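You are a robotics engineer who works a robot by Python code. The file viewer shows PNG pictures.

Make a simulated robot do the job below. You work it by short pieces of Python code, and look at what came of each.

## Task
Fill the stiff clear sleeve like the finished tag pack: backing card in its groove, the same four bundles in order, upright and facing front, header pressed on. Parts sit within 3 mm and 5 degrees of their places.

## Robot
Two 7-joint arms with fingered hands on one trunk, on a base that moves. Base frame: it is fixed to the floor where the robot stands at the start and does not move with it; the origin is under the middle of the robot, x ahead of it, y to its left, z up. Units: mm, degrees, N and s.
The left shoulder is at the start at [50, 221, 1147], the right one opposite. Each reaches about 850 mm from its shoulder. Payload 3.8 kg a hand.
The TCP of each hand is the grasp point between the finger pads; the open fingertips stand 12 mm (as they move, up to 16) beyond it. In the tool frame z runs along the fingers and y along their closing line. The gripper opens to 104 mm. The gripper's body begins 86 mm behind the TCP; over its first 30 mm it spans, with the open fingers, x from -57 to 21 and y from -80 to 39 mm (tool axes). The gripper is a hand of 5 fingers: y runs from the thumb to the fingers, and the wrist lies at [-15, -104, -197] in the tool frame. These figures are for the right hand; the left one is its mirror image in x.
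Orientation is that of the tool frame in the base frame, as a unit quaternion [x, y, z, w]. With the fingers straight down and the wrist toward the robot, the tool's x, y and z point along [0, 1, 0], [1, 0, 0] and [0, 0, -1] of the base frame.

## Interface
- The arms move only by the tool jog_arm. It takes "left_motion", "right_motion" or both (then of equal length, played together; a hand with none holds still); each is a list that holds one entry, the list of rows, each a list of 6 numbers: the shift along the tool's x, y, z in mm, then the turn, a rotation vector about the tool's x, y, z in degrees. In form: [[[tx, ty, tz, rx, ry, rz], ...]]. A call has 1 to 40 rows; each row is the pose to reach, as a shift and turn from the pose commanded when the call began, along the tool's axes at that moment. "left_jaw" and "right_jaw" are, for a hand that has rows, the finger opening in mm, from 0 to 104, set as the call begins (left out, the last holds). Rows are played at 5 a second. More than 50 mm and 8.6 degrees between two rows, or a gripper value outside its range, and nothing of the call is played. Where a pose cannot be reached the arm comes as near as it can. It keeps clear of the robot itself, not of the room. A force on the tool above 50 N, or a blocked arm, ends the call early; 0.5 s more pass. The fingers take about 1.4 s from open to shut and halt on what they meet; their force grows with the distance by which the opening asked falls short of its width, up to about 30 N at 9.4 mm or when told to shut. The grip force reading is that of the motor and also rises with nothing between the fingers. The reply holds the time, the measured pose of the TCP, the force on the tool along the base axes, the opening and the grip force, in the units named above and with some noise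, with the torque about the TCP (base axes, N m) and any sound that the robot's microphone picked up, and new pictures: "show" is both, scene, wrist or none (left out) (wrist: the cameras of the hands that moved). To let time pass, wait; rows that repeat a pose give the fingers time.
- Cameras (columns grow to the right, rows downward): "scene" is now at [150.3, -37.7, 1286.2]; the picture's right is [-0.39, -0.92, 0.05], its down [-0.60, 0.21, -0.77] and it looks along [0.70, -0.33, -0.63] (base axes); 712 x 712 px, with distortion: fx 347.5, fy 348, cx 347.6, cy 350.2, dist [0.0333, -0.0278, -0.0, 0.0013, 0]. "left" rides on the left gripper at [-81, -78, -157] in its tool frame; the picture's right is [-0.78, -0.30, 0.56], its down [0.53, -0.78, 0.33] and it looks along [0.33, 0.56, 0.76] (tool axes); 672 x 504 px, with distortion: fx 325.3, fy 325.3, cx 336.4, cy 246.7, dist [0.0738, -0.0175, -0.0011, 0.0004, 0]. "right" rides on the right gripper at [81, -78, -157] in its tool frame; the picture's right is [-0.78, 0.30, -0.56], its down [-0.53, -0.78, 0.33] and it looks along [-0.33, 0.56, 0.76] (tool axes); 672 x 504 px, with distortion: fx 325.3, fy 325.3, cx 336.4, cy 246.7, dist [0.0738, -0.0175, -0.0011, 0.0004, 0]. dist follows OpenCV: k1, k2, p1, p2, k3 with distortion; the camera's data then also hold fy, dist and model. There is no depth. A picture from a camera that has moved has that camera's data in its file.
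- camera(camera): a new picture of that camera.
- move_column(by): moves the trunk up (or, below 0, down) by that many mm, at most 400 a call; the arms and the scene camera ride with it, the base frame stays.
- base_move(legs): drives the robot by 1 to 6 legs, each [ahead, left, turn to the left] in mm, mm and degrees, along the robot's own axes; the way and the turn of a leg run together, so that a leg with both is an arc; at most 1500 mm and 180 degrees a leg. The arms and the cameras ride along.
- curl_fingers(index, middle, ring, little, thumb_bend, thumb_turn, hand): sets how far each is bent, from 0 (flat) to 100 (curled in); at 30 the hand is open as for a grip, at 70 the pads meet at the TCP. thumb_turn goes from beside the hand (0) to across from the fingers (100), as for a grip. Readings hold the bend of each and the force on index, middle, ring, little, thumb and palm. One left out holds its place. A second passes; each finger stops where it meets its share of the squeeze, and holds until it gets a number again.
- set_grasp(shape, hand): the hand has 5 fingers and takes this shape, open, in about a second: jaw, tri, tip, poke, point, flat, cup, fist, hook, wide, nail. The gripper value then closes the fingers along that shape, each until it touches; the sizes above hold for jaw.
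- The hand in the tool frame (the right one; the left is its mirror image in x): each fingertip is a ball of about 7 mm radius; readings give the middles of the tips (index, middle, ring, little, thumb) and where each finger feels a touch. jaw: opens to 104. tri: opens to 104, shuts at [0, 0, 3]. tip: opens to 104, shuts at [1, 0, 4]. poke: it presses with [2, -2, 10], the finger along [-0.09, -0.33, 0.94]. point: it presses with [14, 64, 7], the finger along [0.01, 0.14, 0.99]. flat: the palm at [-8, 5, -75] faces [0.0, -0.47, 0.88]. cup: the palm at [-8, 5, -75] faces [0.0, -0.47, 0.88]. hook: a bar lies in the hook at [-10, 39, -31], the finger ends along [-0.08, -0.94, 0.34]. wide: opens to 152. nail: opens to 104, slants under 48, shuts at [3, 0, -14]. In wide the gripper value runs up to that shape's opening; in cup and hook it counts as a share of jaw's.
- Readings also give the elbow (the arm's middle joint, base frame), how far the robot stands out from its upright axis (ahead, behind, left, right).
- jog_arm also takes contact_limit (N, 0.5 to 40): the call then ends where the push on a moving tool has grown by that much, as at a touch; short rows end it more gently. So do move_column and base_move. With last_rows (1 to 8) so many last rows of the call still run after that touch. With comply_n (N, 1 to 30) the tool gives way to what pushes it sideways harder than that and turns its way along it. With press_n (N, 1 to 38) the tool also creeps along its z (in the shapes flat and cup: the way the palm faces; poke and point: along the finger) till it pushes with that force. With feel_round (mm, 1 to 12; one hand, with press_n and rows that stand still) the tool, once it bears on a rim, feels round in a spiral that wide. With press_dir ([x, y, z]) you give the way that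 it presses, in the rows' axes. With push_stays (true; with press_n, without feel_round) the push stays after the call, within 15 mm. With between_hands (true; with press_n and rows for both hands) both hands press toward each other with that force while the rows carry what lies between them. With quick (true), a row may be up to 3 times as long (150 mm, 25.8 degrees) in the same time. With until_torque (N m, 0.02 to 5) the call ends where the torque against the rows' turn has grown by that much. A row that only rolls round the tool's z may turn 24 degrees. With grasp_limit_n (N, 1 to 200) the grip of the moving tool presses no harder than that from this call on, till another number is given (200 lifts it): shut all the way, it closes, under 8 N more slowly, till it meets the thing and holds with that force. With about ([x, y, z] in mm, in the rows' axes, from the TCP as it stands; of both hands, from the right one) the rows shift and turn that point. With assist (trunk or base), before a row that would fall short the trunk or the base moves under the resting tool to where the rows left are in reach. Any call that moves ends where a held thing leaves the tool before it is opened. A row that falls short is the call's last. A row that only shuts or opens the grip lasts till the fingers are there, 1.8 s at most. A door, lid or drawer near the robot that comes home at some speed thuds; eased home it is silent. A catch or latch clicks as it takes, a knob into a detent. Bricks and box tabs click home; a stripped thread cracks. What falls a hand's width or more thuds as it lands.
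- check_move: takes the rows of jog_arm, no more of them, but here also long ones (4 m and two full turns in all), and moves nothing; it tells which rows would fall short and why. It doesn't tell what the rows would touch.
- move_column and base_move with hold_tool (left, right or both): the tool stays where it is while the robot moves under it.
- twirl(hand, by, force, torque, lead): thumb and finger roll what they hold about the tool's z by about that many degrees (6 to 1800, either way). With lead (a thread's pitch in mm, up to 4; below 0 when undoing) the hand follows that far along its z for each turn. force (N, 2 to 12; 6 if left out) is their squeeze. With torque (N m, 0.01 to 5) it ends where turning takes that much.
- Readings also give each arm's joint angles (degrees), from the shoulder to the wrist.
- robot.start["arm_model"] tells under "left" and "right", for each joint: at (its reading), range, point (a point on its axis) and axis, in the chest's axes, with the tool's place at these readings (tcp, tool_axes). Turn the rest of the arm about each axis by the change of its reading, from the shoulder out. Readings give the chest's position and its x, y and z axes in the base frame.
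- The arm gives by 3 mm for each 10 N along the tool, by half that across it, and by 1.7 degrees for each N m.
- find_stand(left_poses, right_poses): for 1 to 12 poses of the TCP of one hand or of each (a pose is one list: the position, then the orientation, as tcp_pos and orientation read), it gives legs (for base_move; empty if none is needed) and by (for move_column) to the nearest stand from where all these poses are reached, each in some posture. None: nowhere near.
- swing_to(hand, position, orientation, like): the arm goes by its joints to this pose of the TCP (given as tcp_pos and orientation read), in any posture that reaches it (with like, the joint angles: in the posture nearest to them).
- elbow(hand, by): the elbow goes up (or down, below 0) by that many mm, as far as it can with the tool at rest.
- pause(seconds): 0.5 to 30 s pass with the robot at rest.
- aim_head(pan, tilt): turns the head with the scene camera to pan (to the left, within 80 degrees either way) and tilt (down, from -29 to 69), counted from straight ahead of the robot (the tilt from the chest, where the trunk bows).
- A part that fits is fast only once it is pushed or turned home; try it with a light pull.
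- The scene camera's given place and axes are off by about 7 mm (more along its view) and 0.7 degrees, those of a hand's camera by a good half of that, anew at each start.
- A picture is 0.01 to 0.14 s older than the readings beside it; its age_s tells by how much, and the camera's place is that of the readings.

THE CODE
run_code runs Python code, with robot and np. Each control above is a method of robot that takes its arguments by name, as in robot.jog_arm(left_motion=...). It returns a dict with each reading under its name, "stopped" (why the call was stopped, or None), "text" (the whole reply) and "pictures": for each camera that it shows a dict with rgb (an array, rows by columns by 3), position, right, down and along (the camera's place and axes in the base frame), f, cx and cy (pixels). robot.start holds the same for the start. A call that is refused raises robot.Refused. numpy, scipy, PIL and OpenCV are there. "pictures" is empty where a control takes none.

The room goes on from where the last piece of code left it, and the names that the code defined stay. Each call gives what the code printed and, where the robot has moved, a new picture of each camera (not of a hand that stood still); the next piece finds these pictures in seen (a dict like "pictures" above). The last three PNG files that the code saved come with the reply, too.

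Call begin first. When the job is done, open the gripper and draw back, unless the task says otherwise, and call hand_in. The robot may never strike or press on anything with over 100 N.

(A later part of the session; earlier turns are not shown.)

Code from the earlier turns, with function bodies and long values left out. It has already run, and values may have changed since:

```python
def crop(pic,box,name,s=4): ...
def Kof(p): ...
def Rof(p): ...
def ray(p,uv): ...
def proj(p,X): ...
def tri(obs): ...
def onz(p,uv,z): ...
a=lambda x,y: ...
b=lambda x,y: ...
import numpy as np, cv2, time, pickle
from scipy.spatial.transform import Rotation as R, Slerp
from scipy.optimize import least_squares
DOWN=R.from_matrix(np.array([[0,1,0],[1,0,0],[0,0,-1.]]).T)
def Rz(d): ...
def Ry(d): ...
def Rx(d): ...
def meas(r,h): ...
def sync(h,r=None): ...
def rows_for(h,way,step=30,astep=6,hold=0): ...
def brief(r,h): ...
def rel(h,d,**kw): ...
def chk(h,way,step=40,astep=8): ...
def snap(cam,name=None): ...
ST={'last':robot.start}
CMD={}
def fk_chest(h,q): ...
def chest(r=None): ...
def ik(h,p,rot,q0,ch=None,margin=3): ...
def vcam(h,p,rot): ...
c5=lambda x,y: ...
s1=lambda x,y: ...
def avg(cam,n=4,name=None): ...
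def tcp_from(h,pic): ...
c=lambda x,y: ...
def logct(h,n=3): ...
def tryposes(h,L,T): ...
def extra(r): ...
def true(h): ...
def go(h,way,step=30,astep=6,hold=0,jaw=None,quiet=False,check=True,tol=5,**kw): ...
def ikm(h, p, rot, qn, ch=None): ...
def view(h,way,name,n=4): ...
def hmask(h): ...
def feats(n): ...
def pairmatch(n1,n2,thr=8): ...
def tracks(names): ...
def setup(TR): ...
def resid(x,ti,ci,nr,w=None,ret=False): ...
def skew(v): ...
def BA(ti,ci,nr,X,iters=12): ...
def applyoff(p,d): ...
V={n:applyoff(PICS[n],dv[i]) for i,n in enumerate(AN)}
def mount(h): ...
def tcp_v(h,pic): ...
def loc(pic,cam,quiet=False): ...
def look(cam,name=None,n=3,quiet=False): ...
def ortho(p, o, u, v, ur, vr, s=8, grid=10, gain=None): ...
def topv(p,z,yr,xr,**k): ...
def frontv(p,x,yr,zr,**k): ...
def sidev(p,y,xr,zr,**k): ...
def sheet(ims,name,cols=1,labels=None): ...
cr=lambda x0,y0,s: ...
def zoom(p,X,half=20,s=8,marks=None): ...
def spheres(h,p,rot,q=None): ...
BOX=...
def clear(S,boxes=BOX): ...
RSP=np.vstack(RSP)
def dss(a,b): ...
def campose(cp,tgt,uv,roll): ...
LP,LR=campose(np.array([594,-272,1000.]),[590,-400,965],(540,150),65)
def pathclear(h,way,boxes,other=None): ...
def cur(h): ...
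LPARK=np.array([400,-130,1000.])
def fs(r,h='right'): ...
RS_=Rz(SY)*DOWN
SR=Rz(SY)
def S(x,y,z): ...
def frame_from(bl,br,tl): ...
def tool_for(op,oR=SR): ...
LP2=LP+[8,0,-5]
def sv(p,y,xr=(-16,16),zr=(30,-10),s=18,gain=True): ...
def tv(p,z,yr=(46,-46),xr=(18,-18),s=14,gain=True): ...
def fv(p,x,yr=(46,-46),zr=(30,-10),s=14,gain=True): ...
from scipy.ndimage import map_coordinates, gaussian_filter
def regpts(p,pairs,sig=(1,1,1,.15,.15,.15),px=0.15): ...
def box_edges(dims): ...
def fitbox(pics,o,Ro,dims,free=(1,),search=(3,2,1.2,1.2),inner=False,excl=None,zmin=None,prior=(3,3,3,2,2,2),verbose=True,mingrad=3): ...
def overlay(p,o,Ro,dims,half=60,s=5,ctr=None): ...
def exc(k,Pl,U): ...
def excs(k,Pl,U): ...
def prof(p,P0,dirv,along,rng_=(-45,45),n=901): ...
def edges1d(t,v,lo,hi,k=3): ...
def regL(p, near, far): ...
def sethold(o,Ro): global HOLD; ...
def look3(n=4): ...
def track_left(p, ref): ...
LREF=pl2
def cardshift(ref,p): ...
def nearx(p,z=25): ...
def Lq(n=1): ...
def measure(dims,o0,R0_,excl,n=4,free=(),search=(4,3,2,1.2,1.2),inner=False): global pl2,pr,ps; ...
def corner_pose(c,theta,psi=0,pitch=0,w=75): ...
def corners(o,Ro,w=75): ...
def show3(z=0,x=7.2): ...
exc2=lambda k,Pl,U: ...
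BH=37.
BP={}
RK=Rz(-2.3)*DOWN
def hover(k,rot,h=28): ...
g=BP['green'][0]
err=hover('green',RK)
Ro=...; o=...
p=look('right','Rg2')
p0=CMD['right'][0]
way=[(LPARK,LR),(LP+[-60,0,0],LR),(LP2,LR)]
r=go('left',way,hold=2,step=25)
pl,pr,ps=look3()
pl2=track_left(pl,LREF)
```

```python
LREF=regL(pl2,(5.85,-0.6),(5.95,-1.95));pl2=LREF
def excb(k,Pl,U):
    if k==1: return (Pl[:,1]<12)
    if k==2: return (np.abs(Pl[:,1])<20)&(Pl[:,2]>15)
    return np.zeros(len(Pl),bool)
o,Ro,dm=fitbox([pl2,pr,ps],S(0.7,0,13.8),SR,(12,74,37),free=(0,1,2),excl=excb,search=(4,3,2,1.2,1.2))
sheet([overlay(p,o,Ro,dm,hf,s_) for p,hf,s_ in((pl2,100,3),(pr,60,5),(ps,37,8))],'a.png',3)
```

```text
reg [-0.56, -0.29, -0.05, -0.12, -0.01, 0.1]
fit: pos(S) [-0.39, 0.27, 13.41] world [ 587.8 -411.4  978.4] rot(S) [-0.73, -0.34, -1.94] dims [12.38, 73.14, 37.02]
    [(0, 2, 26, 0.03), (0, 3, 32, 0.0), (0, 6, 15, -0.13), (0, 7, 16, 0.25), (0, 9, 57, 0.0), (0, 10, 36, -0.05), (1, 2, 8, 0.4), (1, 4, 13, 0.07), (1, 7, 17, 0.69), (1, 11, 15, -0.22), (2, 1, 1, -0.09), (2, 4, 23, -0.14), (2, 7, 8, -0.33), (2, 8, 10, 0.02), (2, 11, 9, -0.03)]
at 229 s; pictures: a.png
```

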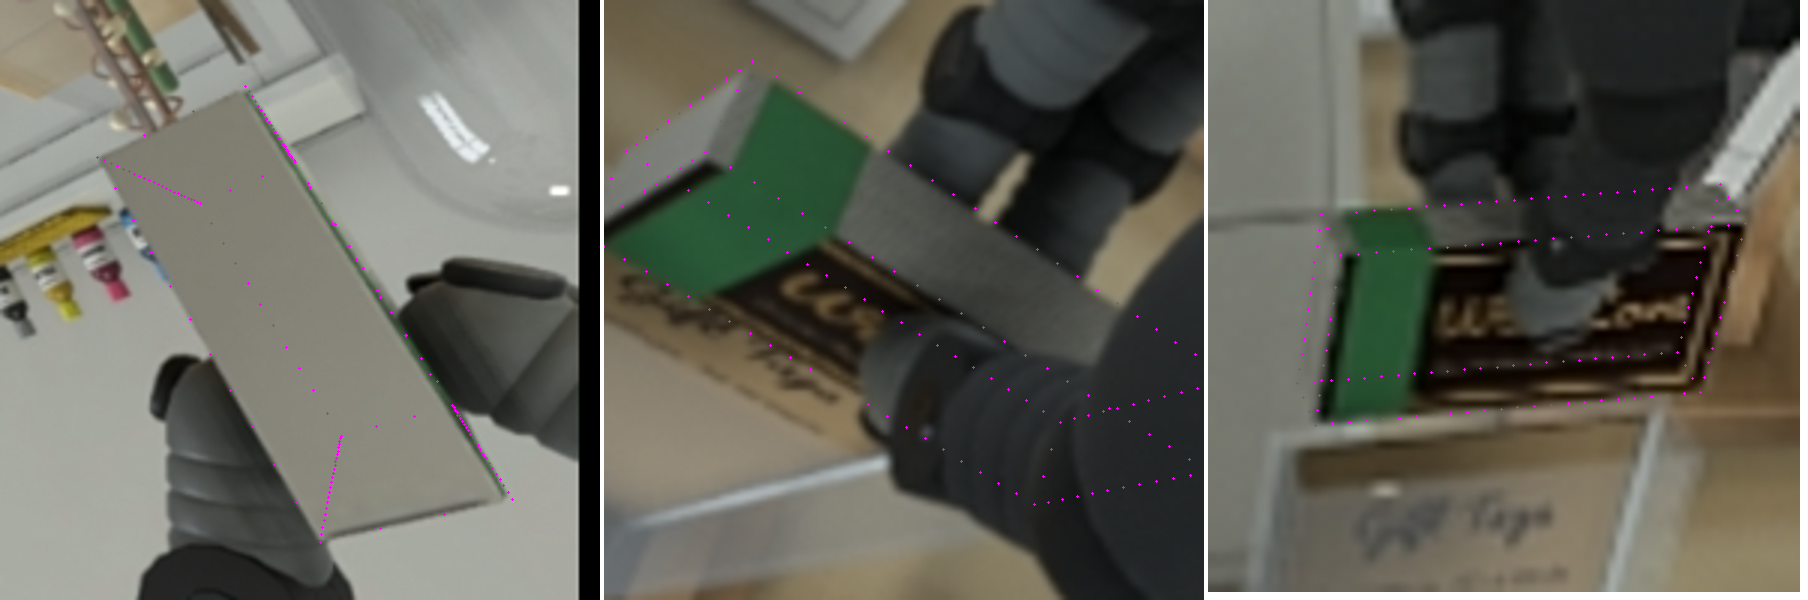

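```python
best=[]
for roll in range(40,100,5):
    p,rot=campose(np.array([573,-275,992.]),[588,-400,972],(530,170),roll);q,e=ikm('left',p,rot,np.array(ST['last']['left_joint angles']));Sx=spheres('left',p,rot,q)
    print(roll,p.round(),q.round(),round(e,1),round(clear(Sx,BOX)),round(dss(Sx,RSP)),round(np.degrees((rot*LR.inv()).magnitude())))
```

```text
40 [ 495. -447. 1031.] [ 74.  18. -80.  95. 126. -28. 151.] 0.0 64 15 30
45 [ 490. -446. 1022.] [ 73.  19. -79.  96. 123. -28. 149.] 0.0 65 18 26
50 [ 486. -446. 1013.] [ 71.  19. -79.  96. 119. -29. 146.] 0.0 66 22 21
55 [ 482. -444. 1004.] [ 69.  19. -78.  96. 114. -30. 144.] 0.0 66 26 17
60 [ 479. -443.  994.] [ 65.  18. -75.  96. 108. -32. 142.] 0.0 67 30 14
65 [ 477. -442.  984.] [ 62.  18. -72.  96. 103. -35. 139.] 0.0 66 34 12
70 [ 476. -440.  974.] [ 56.  16. -67.  96.  95. -39. 135.] 0.0 58 38 12
75 [ 475. -439.  964.] [ 56.  17. -68.  95.  95. -38. 131.] 0.0 49 42 14
80 [ 476. -437.  954.] [ 58.  17. -71.  95.  95. -36. 126.] 0.0 40 46 17
85 [ 477. -435.  944.] [ 53.  16. -66.  94.  90. -40. 121.] 0.0 32 50 21
90 [ 480. -434.  935.] [ 53.  16. -66.  93.  89. -40. 116.] 0.0 25 54 25
95 [ 483. -432.  925.] [ 51.  15. -65.  92.  87. -40. 111.] 0.0 18 58 29
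at 229 s; pictures: none, as the robot has not moved
```

```python
LP4,LR4=campose(np.array([573,-275,992.]),[588,-400,972],(530,170),70)
r=go('left',(LP4,LR4),step=10,astep=3,hold=3)
pl,pr,ps=look3(6);print(pl['position'])
sheet([sv(pl,37,zr=(25,-15)),sv(pl,-37,zr=(25,-15))],'a.png',2)
```

```text
left t 230.3 pos [ 476.1 -441.7  974.4] err [ 0.5 -1.2  0. ] rerr [ 0.1  0.2 -0.3] F [1.4, 0.1, -0.5] w 0.2 gf 0.0 ff [0.0, 0.1, 0.0, 0.0, 0.0, 0.0] stop None
[ 573.9 -274.1  991.3]
at 230 s; pictures: scene, left, a.png
```

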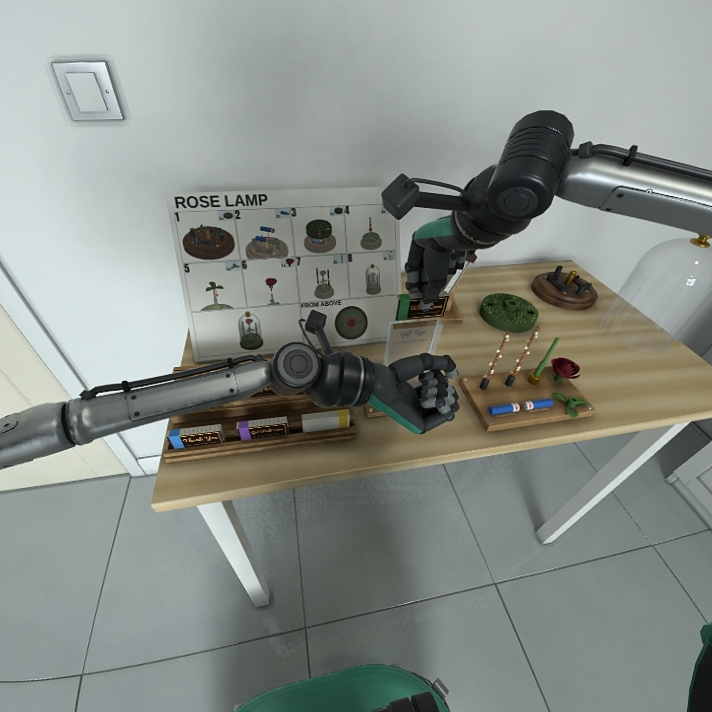

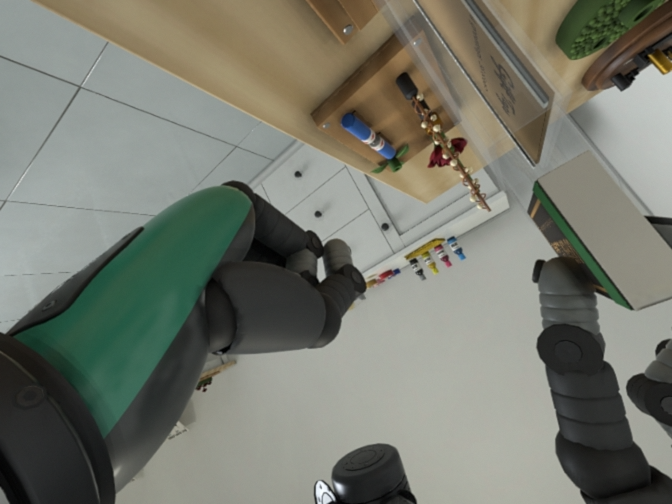

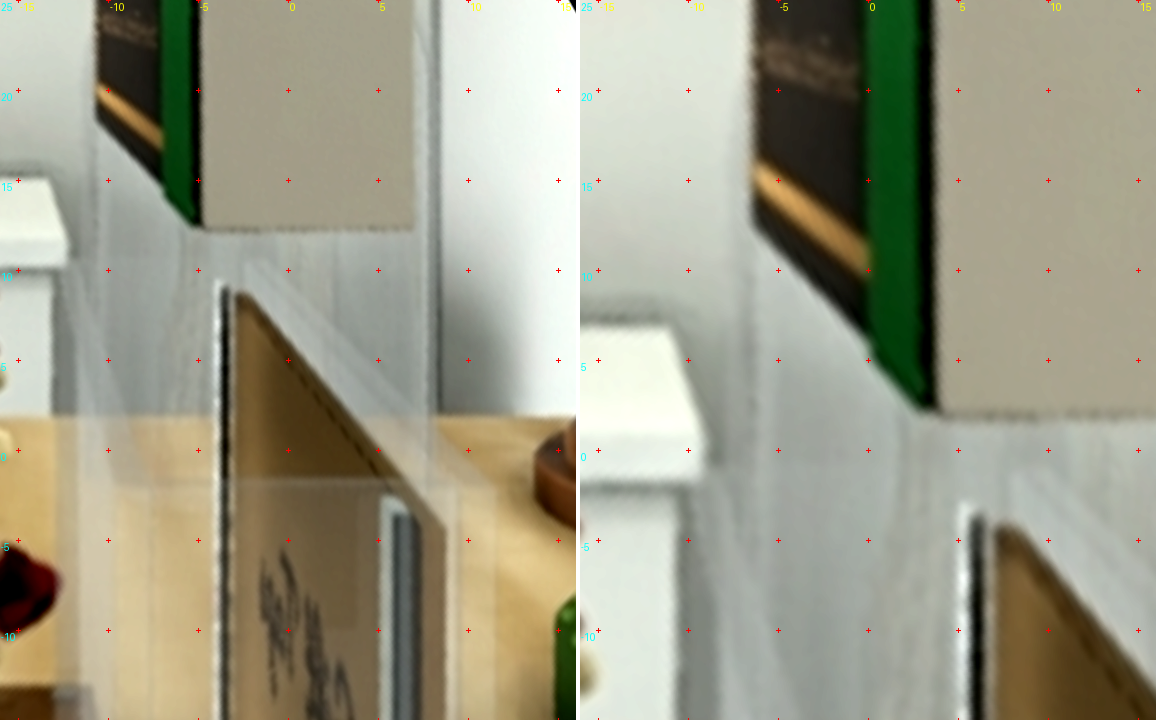

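```python
def regL4(p,near,far):
    # dark end faces of the ribs: (x centre, z top) read on planes y=37 / y=-37
    return regpts(p,[(S(5.45,38,-2),proj(p,S(near[0],37,near[1]))[0]),(S(5.45,-35,-2),proj(p,S(far[0],-37,far[1]))[0])],px=0.2)
LREF=regL4(pl,(6.42,-3.35),(6.1,-3.3));pl2=LREF
def excb(k,Pl,U):
    band=(Pl[:,1]>18)&(Pl[:,1]<35.5)
    if k==1: return (Pl[:,1]<-5)|((Pl[:,1]<12)&(Pl[:,0]<0))|band
    if k==2: return ((np.abs(Pl[:,1])<20)&(Pl[:,2]>15))|(Pl[:,0]>0)
    return band
o,Ro,dm=fitbox([pl2,pr,ps],S(-0.3,0,13.4),Rz(-1.2)*SR,(12,74,37),free=(0,1,2),excl=excb,search=(2,1.5,1.2,1.2))
sheet([overlay(p,o,Ro,dm,hf,s_) for p,hf,s_ in((pl2,100,3),(pr,60,5),(ps,37,8))],'a.png',3)
sheet([sv(pl2,37,zr=(25,-15)),sv(pl2,-37,zr=(25,-15))],'b.png',2)
```

```text
reg [0.25, 0.99, 1.09, 0.04, 0.15, -0.03]
fit: pos(S) [-0.27, 0.26, 13.22] world [ 587.9 -411.4  978.2] rot(S) [-0.36, -0.08, -1.27] dims [11.43, 73.83, 36.88]
    [(0, 2, 29, -0.03), (0, 4, 13, -0.01), (0, 5, 19, -0.01), (0, 8, 40, 0.01), (0, 11, 42, -0.03), (1, 2, 7, 0.01), (1, 4, 4, -0.26), (1, 7, 19, -0.05), (1, 11, 15, 0.01), (2, 1, 1, -0.07), (2, 4, 23, -0.07), (2, 8, 10, 0.08)]
at 230 s; pictures: a.png, b.png
```

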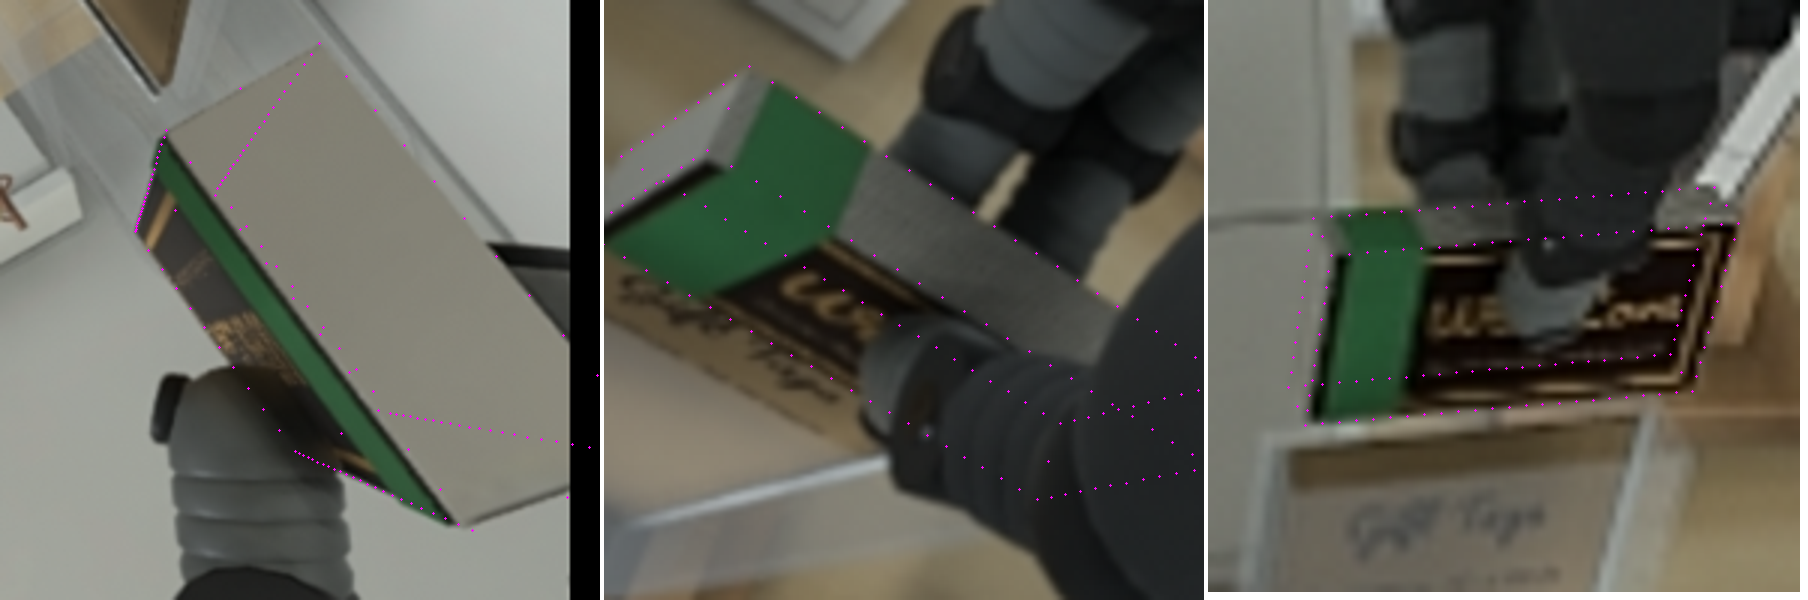

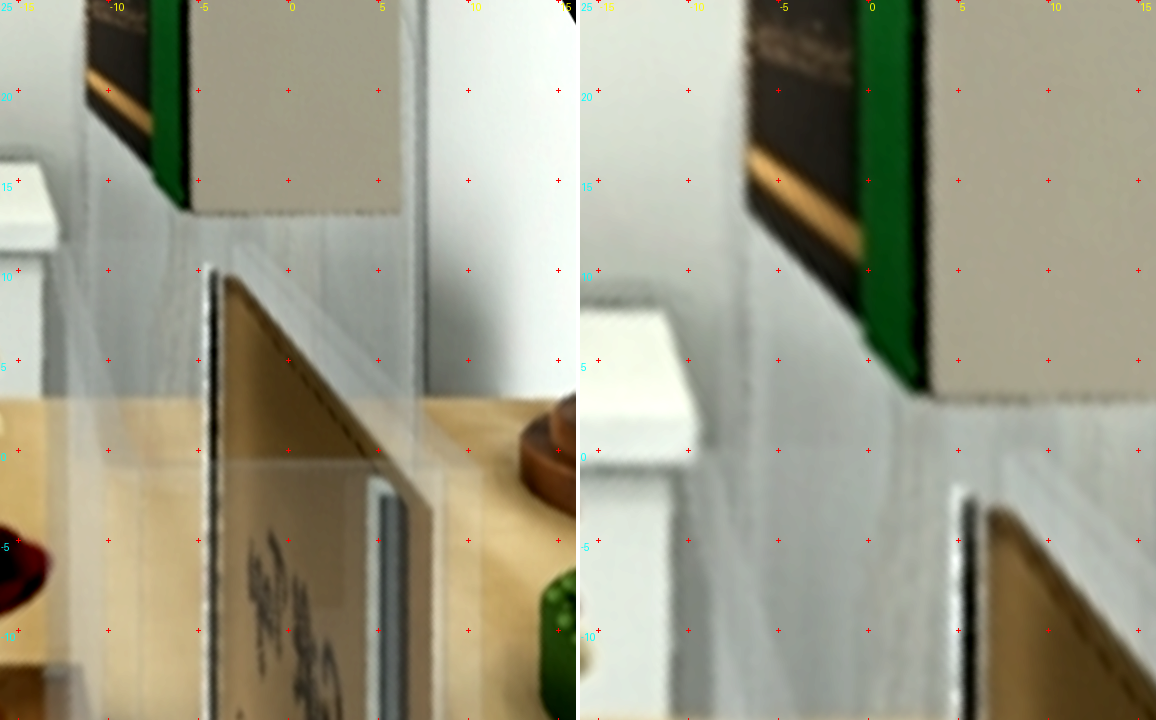

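```python
BD=(11.8,74,37)
o,Ro,dm=fitbox([pl2,pr,ps],o,Ro,BD,free=(),excl=excb,search=(1.5,1.2))
sethold(o,Ro)
r=go('right',tool_for(S(-1.7,0,2.5)),step=2,astep=0.5,hold=3);fs(r)
o,Ro,dm=measure(BD,S(-1.7,0,2.5),SR,excb,search=(3,2,1.2,1.2))
show3(x=-7.6)
```

```text
fit: pos(S) [-0.23, 0.17, 13.24] world [ 587.9 -411.5  978.2] rot(S) [-0.4, -0.21, -0.99] dims [11.8, 74.0, 37.0]
    [(0, 2, 30, -0.04), (0, 4, 13, -0.22), (0, 5, 19, 0.86), (0, 8, 38, 0.01), (0, 11, 42, -0.1), (1, 2, 7, 0.05), (1, 4, 3, -0.1), (1, 7, 19, 0.22), (1, 11, 15, -0.03), (2, 1, 1, 0.1), (2, 4, 23, -0.12), (2, 8, 10, 0.19)]
right t 232.2 pos [ 585.5 -413.1  999.3] err [ 0.4 -1.2  0. ] rerr [-0.2  0.3 -0.1] F [-0.3, -1.3, 0.1] w 12.5 gf 9.5 ff [3.4, 3.9, 0.0, 0.0, 7.2, 0.0] stop None
w 12.5 gf 9.5 ff [3.4, 3.9, 0.0, 0.0, 7.2, 0.0] tips [[7.3, 11.9, 2.7], [-9.3, 11.4, 3.1]] [0.5, -11.5, 2.4] touch [[8.2, 6.6, 2.9], [-8.7, 6.3, 3.0], None, None, [0.2, -4.9, 2.4]] meanF [-0.07, -0.34, -0.16]
left flow [0.20000000298023224, -0.05999999865889549] [0.20000000298023224, -0.07999999821186066]
fit: pos(S) [-2.01, -2.13, 2.69] world [ 586.1 -413.8  967.7] rot(S) [-0.24, 0.37, -0.14] dims [11.8, 74.0, 37.0]
    [(0, 2, 26, 0.07), (0, 3, 32, 0.01), (0, 4, 15, -0.05), (0, 5, 12, 0.12), (0, 8, 24, -0.12), (0, 11, 57, -0.01), (1, 2, 2, -0.44), (1, 4, 5, -0.27), (1, 7, 19, -0.15), (1, 11, 2, -0.0), (2, 1, 1, 0.91), (2, 2, 1, -0.96), (2, 4, 13, 0.19), (2, 8, 9, 0.94)]
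at 232 s; pictures: scene, right, a.png, b.png
```

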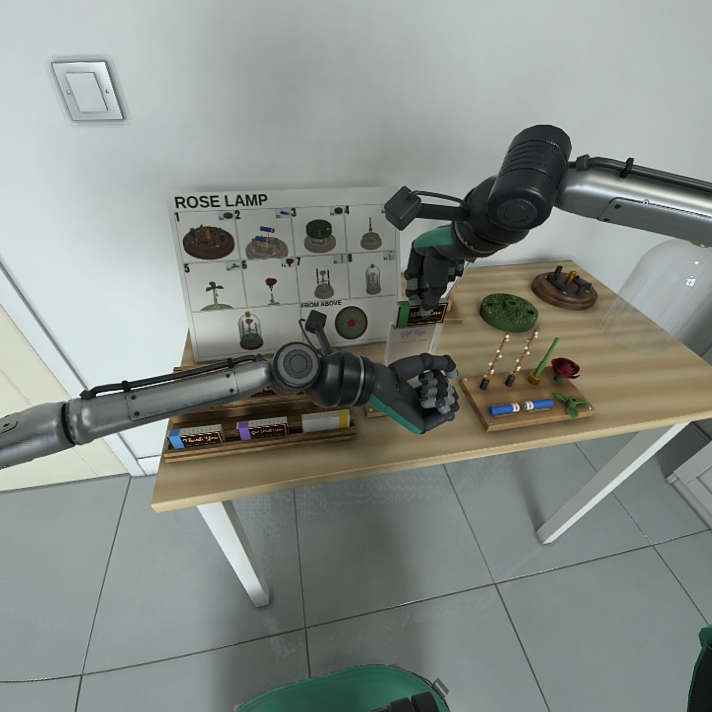

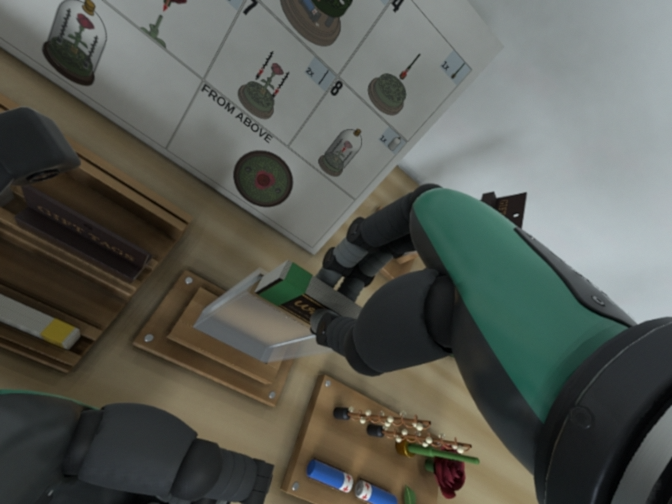

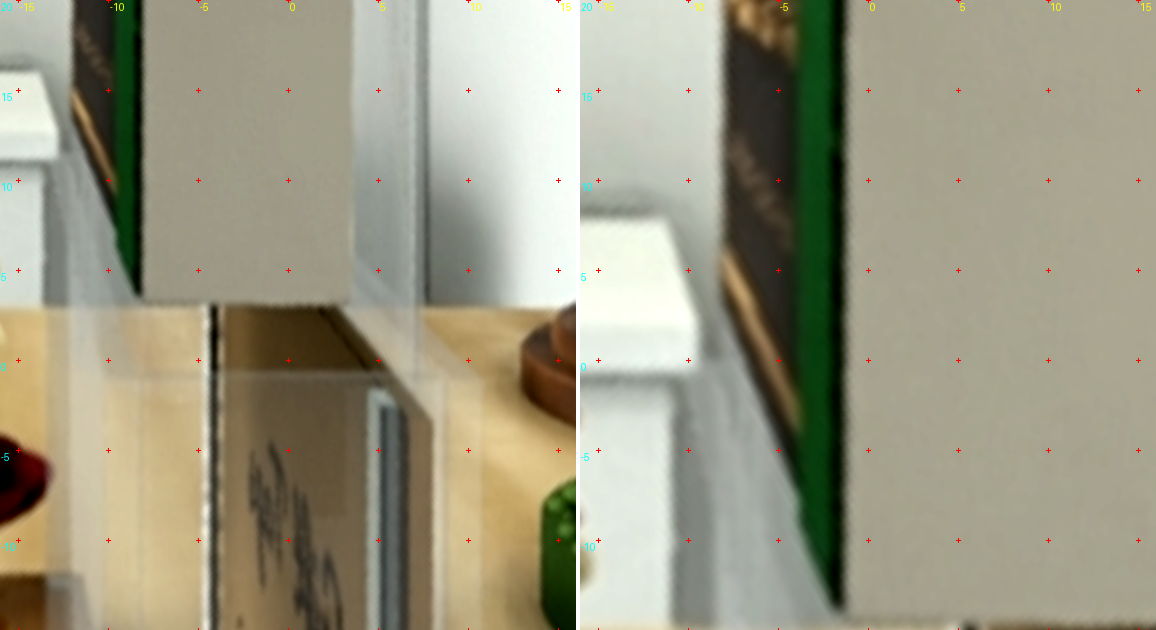

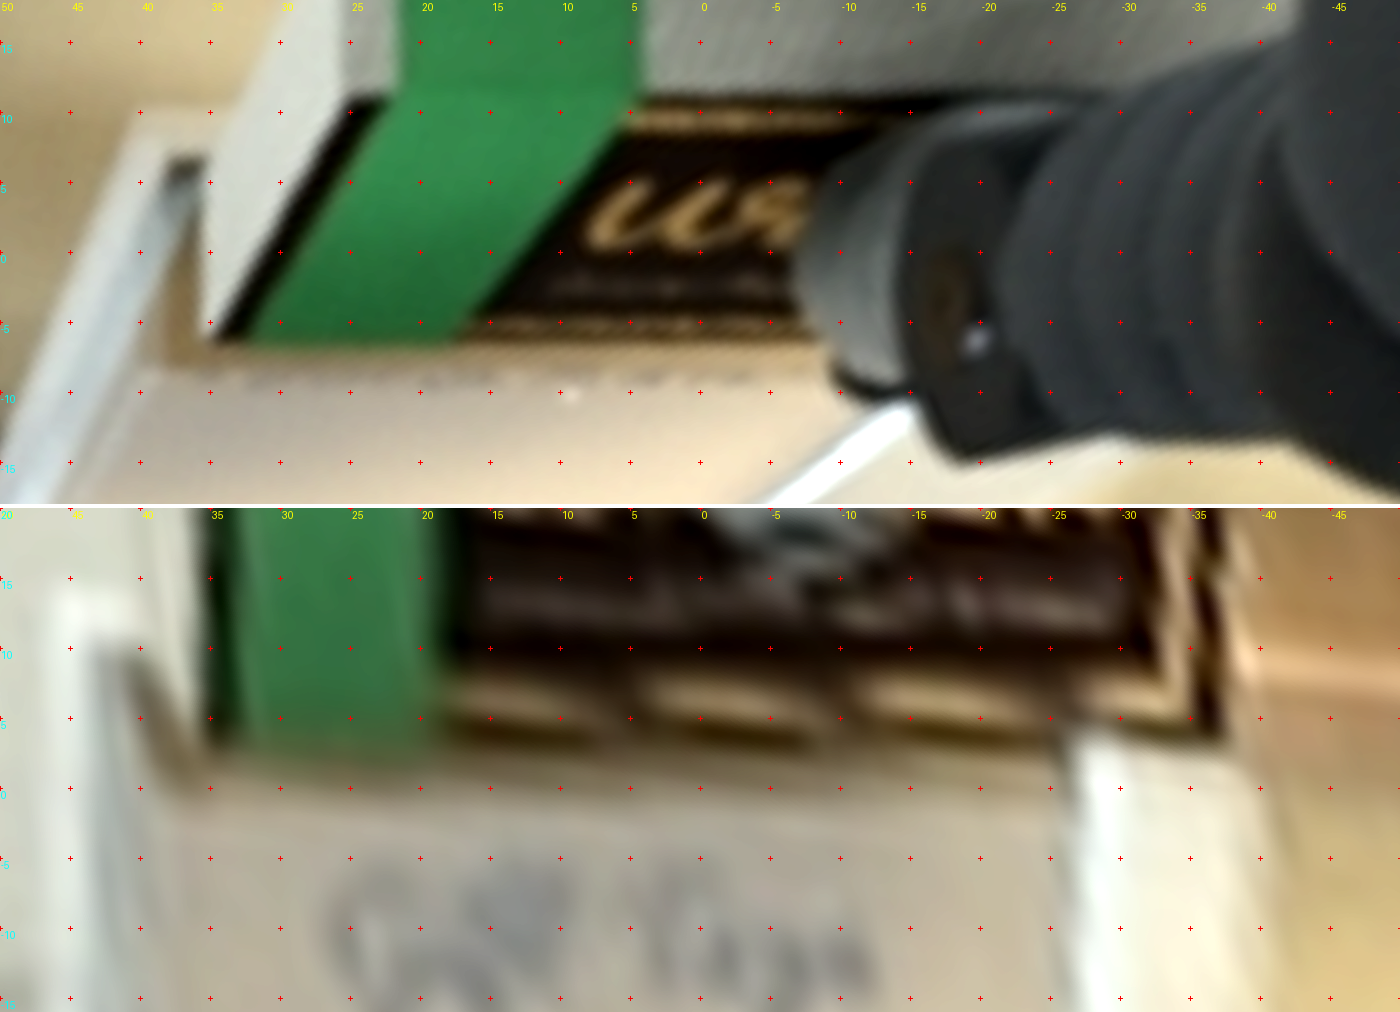

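```python
def fitb(pics,o,Ro,dims,excl,search=(3,2,1.2,1.2),verbose=True):
    # sideways place (y, roll) from right+scene cameras, the rest from all three
    o,Ro,_=fitbox(pics,o,Ro,dims,free=(),excl=excl,search=search,inner=True,verbose=False)
    for it in range(2):
        ex2=lambda k,Pl,U:excl(k+1,Pl,U)
        o2,R2,_=fitbox(pics[1:],o,Ro,dims,free=(),excl=ex2,search=(2,1.2),inner=True,verbose=False,prior=(.15,3,.15,1,.15,.15))
        o,Ro,_=fitbox(pics,o2,R2,dims,free=(),excl=lambda k,Pl,U:excl(k,Pl,U)|((k==0)&(Pl[:,2]>dims[2]-1)),search=(1.5,1.2),inner=True,verbose=verbose and it==1,prior=(2,.02,2,1,2,2))
    return o,Ro
def excb(k,Pl,U):
    band=(Pl[:,1]>18)&(Pl[:,1]<35.5)
    if k==1: return (Pl[:,1]<-5)|((Pl[:,1]<12)&(Pl[:,0]<0))|band
    if k==2: return ((np.abs(Pl[:,1])<20)&(Pl[:,2]>15))|(Pl[:,0]>0)|band
    return band
o,Ro=fitb([pl2,pr,ps],S(-2.1,-0.9,2.7),SR,BD,excb)
sheet([overlay(p,o,Ro,BD,hf,s_) for p,hf,s_ in((pl2,100,3),(pr,60,5),(ps,37,8))],'a.png',3)
```

```text
fit: pos(S) [-1.85, -0.9, 2.87] world [ 586.3 -412.5  967.9] rot(S) [-0.12, 0.2, 0.44] dims [11.8, 74.0, 37.0]
    [(0, 2, 27, -0.05), (0, 4, 8, 0.59), (0, 8, 4, 0.42), (0, 9, 59, -0.04), (0, 11, 57, 0.21), (1, 2, 7, 0.12), (1, 3, 9, 0.36), (1, 4, 5, -0.11), (1, 5, 6, 0.12), (1, 7, 19, -0.09), (1, 9, 14, -0.31), (1, 11, 15, 0.16), (2, 1, 1, 0.23), (2, 3, 1, 0.17), (2, 4, 13, 0.36), (2, 5, 5, 0.24), (2, 8, 10, 0.13), (2, 9, 10, -0.1)]
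at 232 s; pictures: a.png
```

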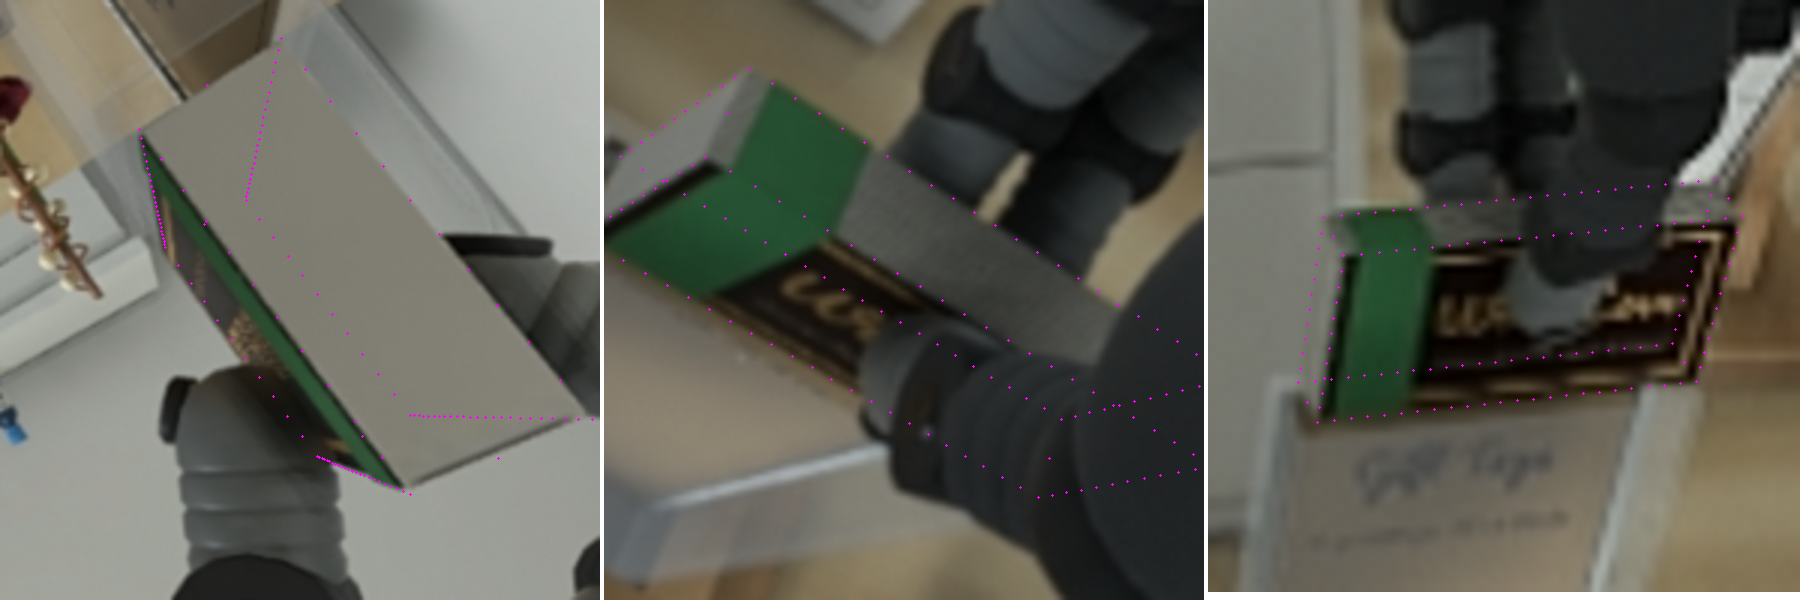

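```python
def profc(p,P0,dirv,along,rng_,n=None):
    t=np.arange(rng_[0],rng_[1],0.05);acc=0
    for a_ in along:
        uv=proj(p,np.array(P0)+t[:,None]*np.array(dirv)+np.array(a_));acc=acc+np.stack([map_coordinates(p['rgb'][...,c].astype(float),[uv[:,1],uv[:,0]],order=1) for c in range(3)],1)
    return t,acc/len(along)
def elist(p,P0,dirv,along,rng_,sm=0.2,thr=12):
    t,v=profc(p,P0,dirv,along,rng_);d=np.gradient(gaussian_filter(v,(sm/0.05,0)),t,axis=0);g=np.linalg.norm(d,axis=1)
    return [(round(float(t[i]),2),int(g[i]*np.sign(d[i].sum()))) for i in range(2,len(t)-2) if g[i]>g[i-1] and g[i]>=g[i+1] and g[i]>thr]
EX,EY,EZ=SR.apply([1,0,0]),SR.apply([0,1,0]),np.array([0,0,1.])
def readb(z0,y0=0,x0=-1.7):
    print(' near x',elist(pl2,S(0,y0+37,z0),EX,[EZ*z for z in np.arange(3,8,.5)],(-13,9)))
    print(' near x hi',elist(pl2,S(0,y0+37,z0),EX,[EZ*z for z in np.arange(31,35,.5)],(-13,9)))
    print(' far x',elist(pl2,S(0,y0-37,z0),EX,[EZ*z for z in np.arange(7,13,.5)],(-13,-2),sm=.3))
    print(' near z',elist(pl2,S(0,y0+37,0),EZ,[EX*x for x in np.arange(x0-4,x0+4,.5)],(z0-4,z0+4)))
    print(' y left(R)',elist(pr,S(x0-5.9,0,z0),EY,[EZ*z for z in np.arange(3,25,1)],(30,42),sm=.3))
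    print(' y (S)',elist(ps,S(x0-5.9,0,z0),EY,[EZ*z for z in np.arange(5,30,1)],(30,42),sm=.4),elist(ps,S(x0-5.9,0,z0),EY,[EZ*z for z in np.arange(5,30,1)],(-42,-30),sm=.4))
    print(' rib(L)',elist(pl2,S(0,38,-5),EX,[EZ*z for z in np.arange(-6,0,.5)],(-11,11),thr=8))
    print(' ribL(R)',elist(pr,S(4.95,0,-6),EY,[EZ*z for z in np.arange(-20,0,1)],(31,43),sm=.3,thr=8),' ribR(R)',elist(pr,S(4.95,0,-70),EY,[EZ*z for z in np.arange(-20,0,1)],(-43,-31),sm=.3,thr=8))
def shot(n=4):
    global pl2,pr,ps
    pl,pr,ps=look3(n);pl2=track_left(pl,LREF)
def relS(d,rot=(0,0,0),about=None,**k):
    p,q=CMD['right'];dR=R.from_rotvec(np.radians(SR.apply(rot)));c_=p if about is None else S(*about)
    return go('right',(c_+dR.apply(p-c_)+SR.apply(d),dR*q),**k)
readb(2.7,-0.9)
r=relS([0.5,0.9,-1.5],step=1,hold=3,contact_limit=3);fs(r)
shot();readb(1.2)
show3(x=-7.6)
```

```text
near x [(-12.25, 36), (-10.45, -71), (-9.55, -94), (-8.65, -33), (-8.0, 222), (3.95, -21), (6.4, 15), (7.5, -86), (8.2, 54)]
 near x hi [(-11.25, 104), (-10.4, -67), (-9.4, 35), (-8.5, -55), (-7.9, 239), (3.95, -259), (6.1, 20), (8.55, -26)]
 far x [(-8.0, -137), (-4.7, -13), (-3.75, 20), (-2.4, -12)]
 near z [(-0.85, -36), (2.85, 93)]
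 y left(R) [(33.35, -37), (35.65, 104), (37.9, -21), (41.4, 24)]
 y (S) [(33.1, -30), (35.8, 67)] [(-37.45, -58), (-35.2, 51), (-33.0, -56)]
 rib(L) [(-10.2, 9), (-8.45, -13), (-7.6, -8), (-5.05, 41), (-4.5, -212), (-3.95, 76), (-3.5, -11), (-2.1, -51), (-1.4, 8), (-0.9, -14), (-0.4, 22), (0.15, -33), (1.1, 30), (2.35, 10), (2.95, 8), (4.2, 101), (4.85, -137), (5.4, 28), (5.9, -63), (6.5, 75), (7.8, 149), (8.4, -20), (8.75, 14), (10.45, -29)]
 ribL(R) [(31.7, -21), (35.2, 35), (38.75, 12), (42.2, -29)]  ribR(R) [(-37.7, 35), (-34.3, -36)]
right t 233.7 pos [ 586.  -412.4  998.6] err [ 0.3 -1.4  0.8] rerr [-0.1 -0.  -0.2] F [0.8, -0.2, -0.6] w 12.1 gf 11.6 ff [4.1, 4.1, 0.0, 0.0, 8.2, 0.0] stop None
w 12.1 gf 11.6 ff [4.1, 4.1, 0.0, 0.0, 8.2, 0.0] tips [[7.3, 11.9, 2.7], [-8.0, 11.0, 4.0]] [1.8, -11.1, 1.7] touch [[8.7, 7.5, 2.8], [-7.9, 6.8, 3.6], None, None, [0.6, -5.4, 1.6]] meanF [0.32, -0.2, -0.24]
left flow [0.28999999165534973, -1.0199999809265137] [0.3799999952316284, -1.090000033378601]
 near x [(-12.2, 56), (-9.6, -51), (-8.3, -80), (-6.85, -45), (-6.2, 234), (5.75, -20), (6.4, 20), (7.25, -85), (8.1, 36)]
 near x hi [(-12.65, -23), (-11.75, -13), (-10.6, 74), (-9.8, -52), (-8.2, 72), (-6.6, -93), (-6.0, 274), (6.0, -280)]
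 far x [(-8.15, -135)]
 near z [(-1.15, -31), (1.45, 81)]
 y left(R) [(36.3, -34), (38.6, 97)]
 y (S) [(35.75, -31), (38.4, 71)] [(-35.7, -52), (-33.4, 54), (-31.15, -54)]
 rib(L) [(-9.55, -9), (-7.8, -13), (-6.95, -8), (-4.7, 42), (-4.1, -216), (-3.6, 87), (-3.15, -14), (-1.8, -51), (-0.45, -13), (0.1, 25), (0.65, -30), (1.5, 24), (2.9, 12), (4.85, 108), (5.65, 23), (6.6, -179), (7.3, 75), (8.55, 147), (9.15, -18), (9.55, 8)]
 ribL(R) [(31.9, 87), (33.95, -11), (35.45, 8), (38.05, 15), (42.25, -27)]  ribR(R) [(-37.55, 32), (-34.4, -34)]
at 234 s; pictures: scene, a.png, b.png
```

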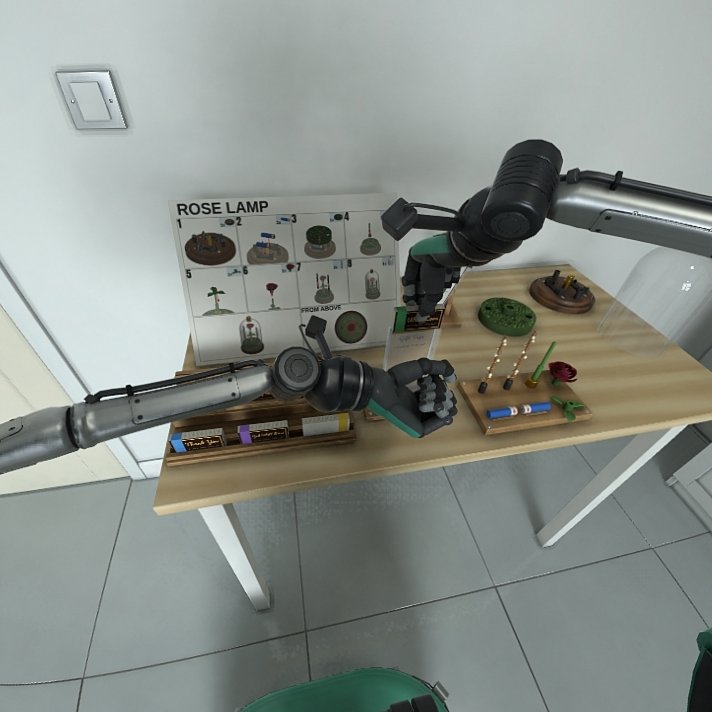

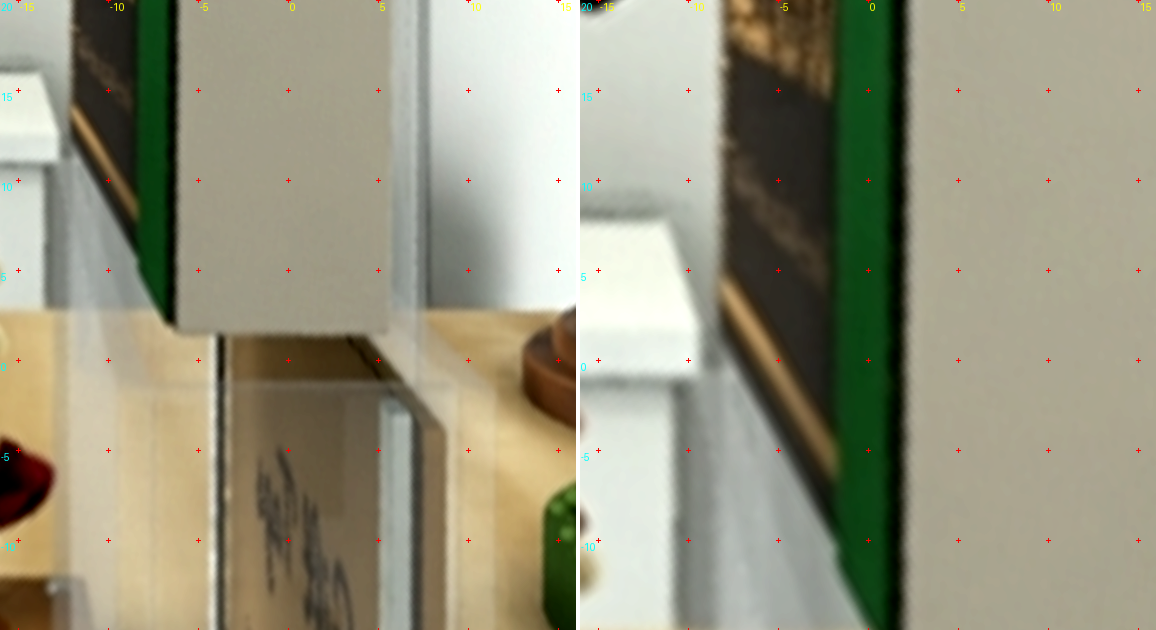

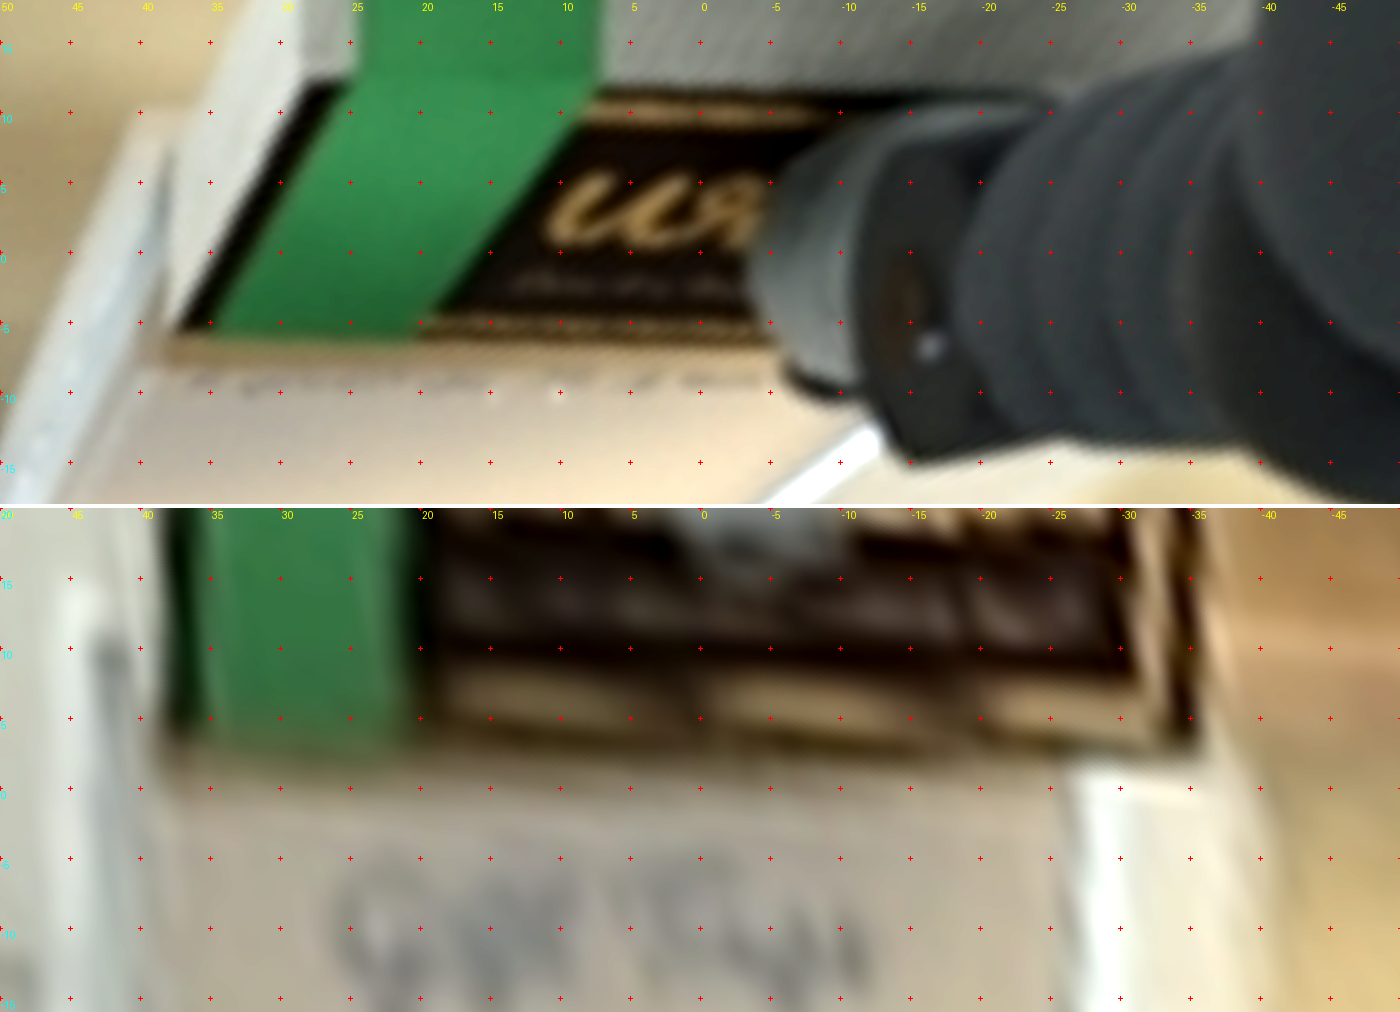

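```python
def track_left(p,ref,quiet=False):
    g=lambda q:cv2.cvtColor(q['rgb'],cv2.COLOR_RGB2GRAY)
    m=hmask('left').copy();m[300:]=0
    box=np.array([S(x,y,z) for x in(-14,14) for y in(-45,45) for z in(-60,80)]);cv2.fillConvexPoly(m,cv2.convexHull(np.clip(proj(ref,box[[i for i in range(8)]]),-2000,2000).astype(np.int32)),0)
    m[:,500:]=0;m[180:,200:370]=0
    pts=cv2.goodFeaturesToTrack(g(ref),200,0.01,6,mask=m)
    X=[]
    for u in pts[:,0]:
        o_,d_=ray(ref,u);t=(808-o_[2])/d_[2] if d_[2]<0 else 1e9;P=o_+d_*min(t,2200)
        tw=o_+d_*((-575-o_[1])/d_[1])
        if abs(tw[0]-565)<16 and 830<tw[2]<950: P=tw
        elif not(P[0]>462 and P[1]>-1080 and t<2200): P=o_+d_*min(2200,(-o_[2]/d_[2]) if d_[2]<0 else 2200)
        X.append(P)
    X=np.array(X)
    n_,st,er=cv2.calcOpticalFlowPyrLK(g(ref),g(p),pts,None,winSize=(13,13),maxLevel=2);ok=st[:,0]==1
    s=least_squares(lambda x:np.r_[(proj(applyoff(ref,x),X[ok])-n_[ok,0]).ravel()/0.1,x/np.array([1,1,1,.3,.3,.3])],np.zeros(6),loss='cauchy')
    q=applyoff(ref,s.x);q['rgb']=p['rgb']
    if not quiet: print('left shift',np.round(q['position']-ref['position'],2).tolist(),np.round(s.x[3:],2).tolist(),int(ok.sum()))
    return q
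pl2=track_left(pl2,LREF);readb(1.6,1.4)
o,Ro=fitb([pl2,pr,ps],S(-1.8,1.4,1.6),Rz(-1.2)*SR,BD,excb,search=(1.5,1.2))
```

```text
left shift [-0.58, -0.11, 0.48] [-0.02, -0.03, 0.05] 142
 near x [(-12.75, 40), (-10.15, -54), (-9.05, -74), (-7.65, -44), (-7.0, 237), (4.75, -19), (5.45, 20), (6.25, -85), (7.05, 34)]
 near x hi [(-12.45, -13), (-11.35, 75), (-10.55, -52), (-9.0, 73), (-7.45, -93), (-6.85, 273), (4.95, -280), (8.7, -30)]
 far x [(-8.9, -134), (-2.55, 24)]
 near z [(-0.15, -39), (2.35, 104)]
 y left(R) [(36.3, -35), (38.6, 99)]
 y (S) [(35.75, -31), (38.4, 71)] [(-35.7, -52), (-33.4, 54), (-31.15, -55)]
 rib(L) [(-10.2, -10), (-8.45, -12), (-7.6, -8), (-5.35, 45), (-4.75, -218), (-4.25, 85), (-3.8, -14), (-2.3, -51), (-1.55, 9), (-1.05, -15), (-0.55, 23), (0.05, -34), (0.8, 25), (2.25, 16), (4.2, 108), (5.0, 21), (5.95, -178), (6.6, 75), (7.85, 148), (8.5, -17), (8.85, 8), (10.5, -33)]
 ribL(R) [(31.9, 87), (33.95, -11), (35.45, 8), (38.05, 15), (42.25, -27)]  ribR(R) [(-37.55, 32), (-34.4, -34)]
fit: pos(S) [-1.46, 1.11, 1.44] world [ 586.7 -410.5  966.4] rot(S) [-0.37, 0.39, -0.5] dims [11.8, 74.0, 37.0]
    [(0, 2, 4, -0.07), (0, 4, 8, 0.17), (0, 8, 9, -0.11), (0, 9, 58, -0.05), (0, 11, 55, 0.1), (1, 2, 7, -0.17), (1, 3, 9, -0.02), (1, 4, 6, -0.12), (1, 5, 6, -0.06), (1, 7, 18, -0.17), (1, 9, 14, -0.01), (1, 11, 15, 0.24), (2, 1, 1, -0.77), (2, 3, 1, -0.41), (2, 4, 17, 0.21), (2, 5, 5, -0.05), (2, 8, 8, -0.05), (2, 9, 10, -0.03)]
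at 234 s; pictures: none, as the robot has not moved
```

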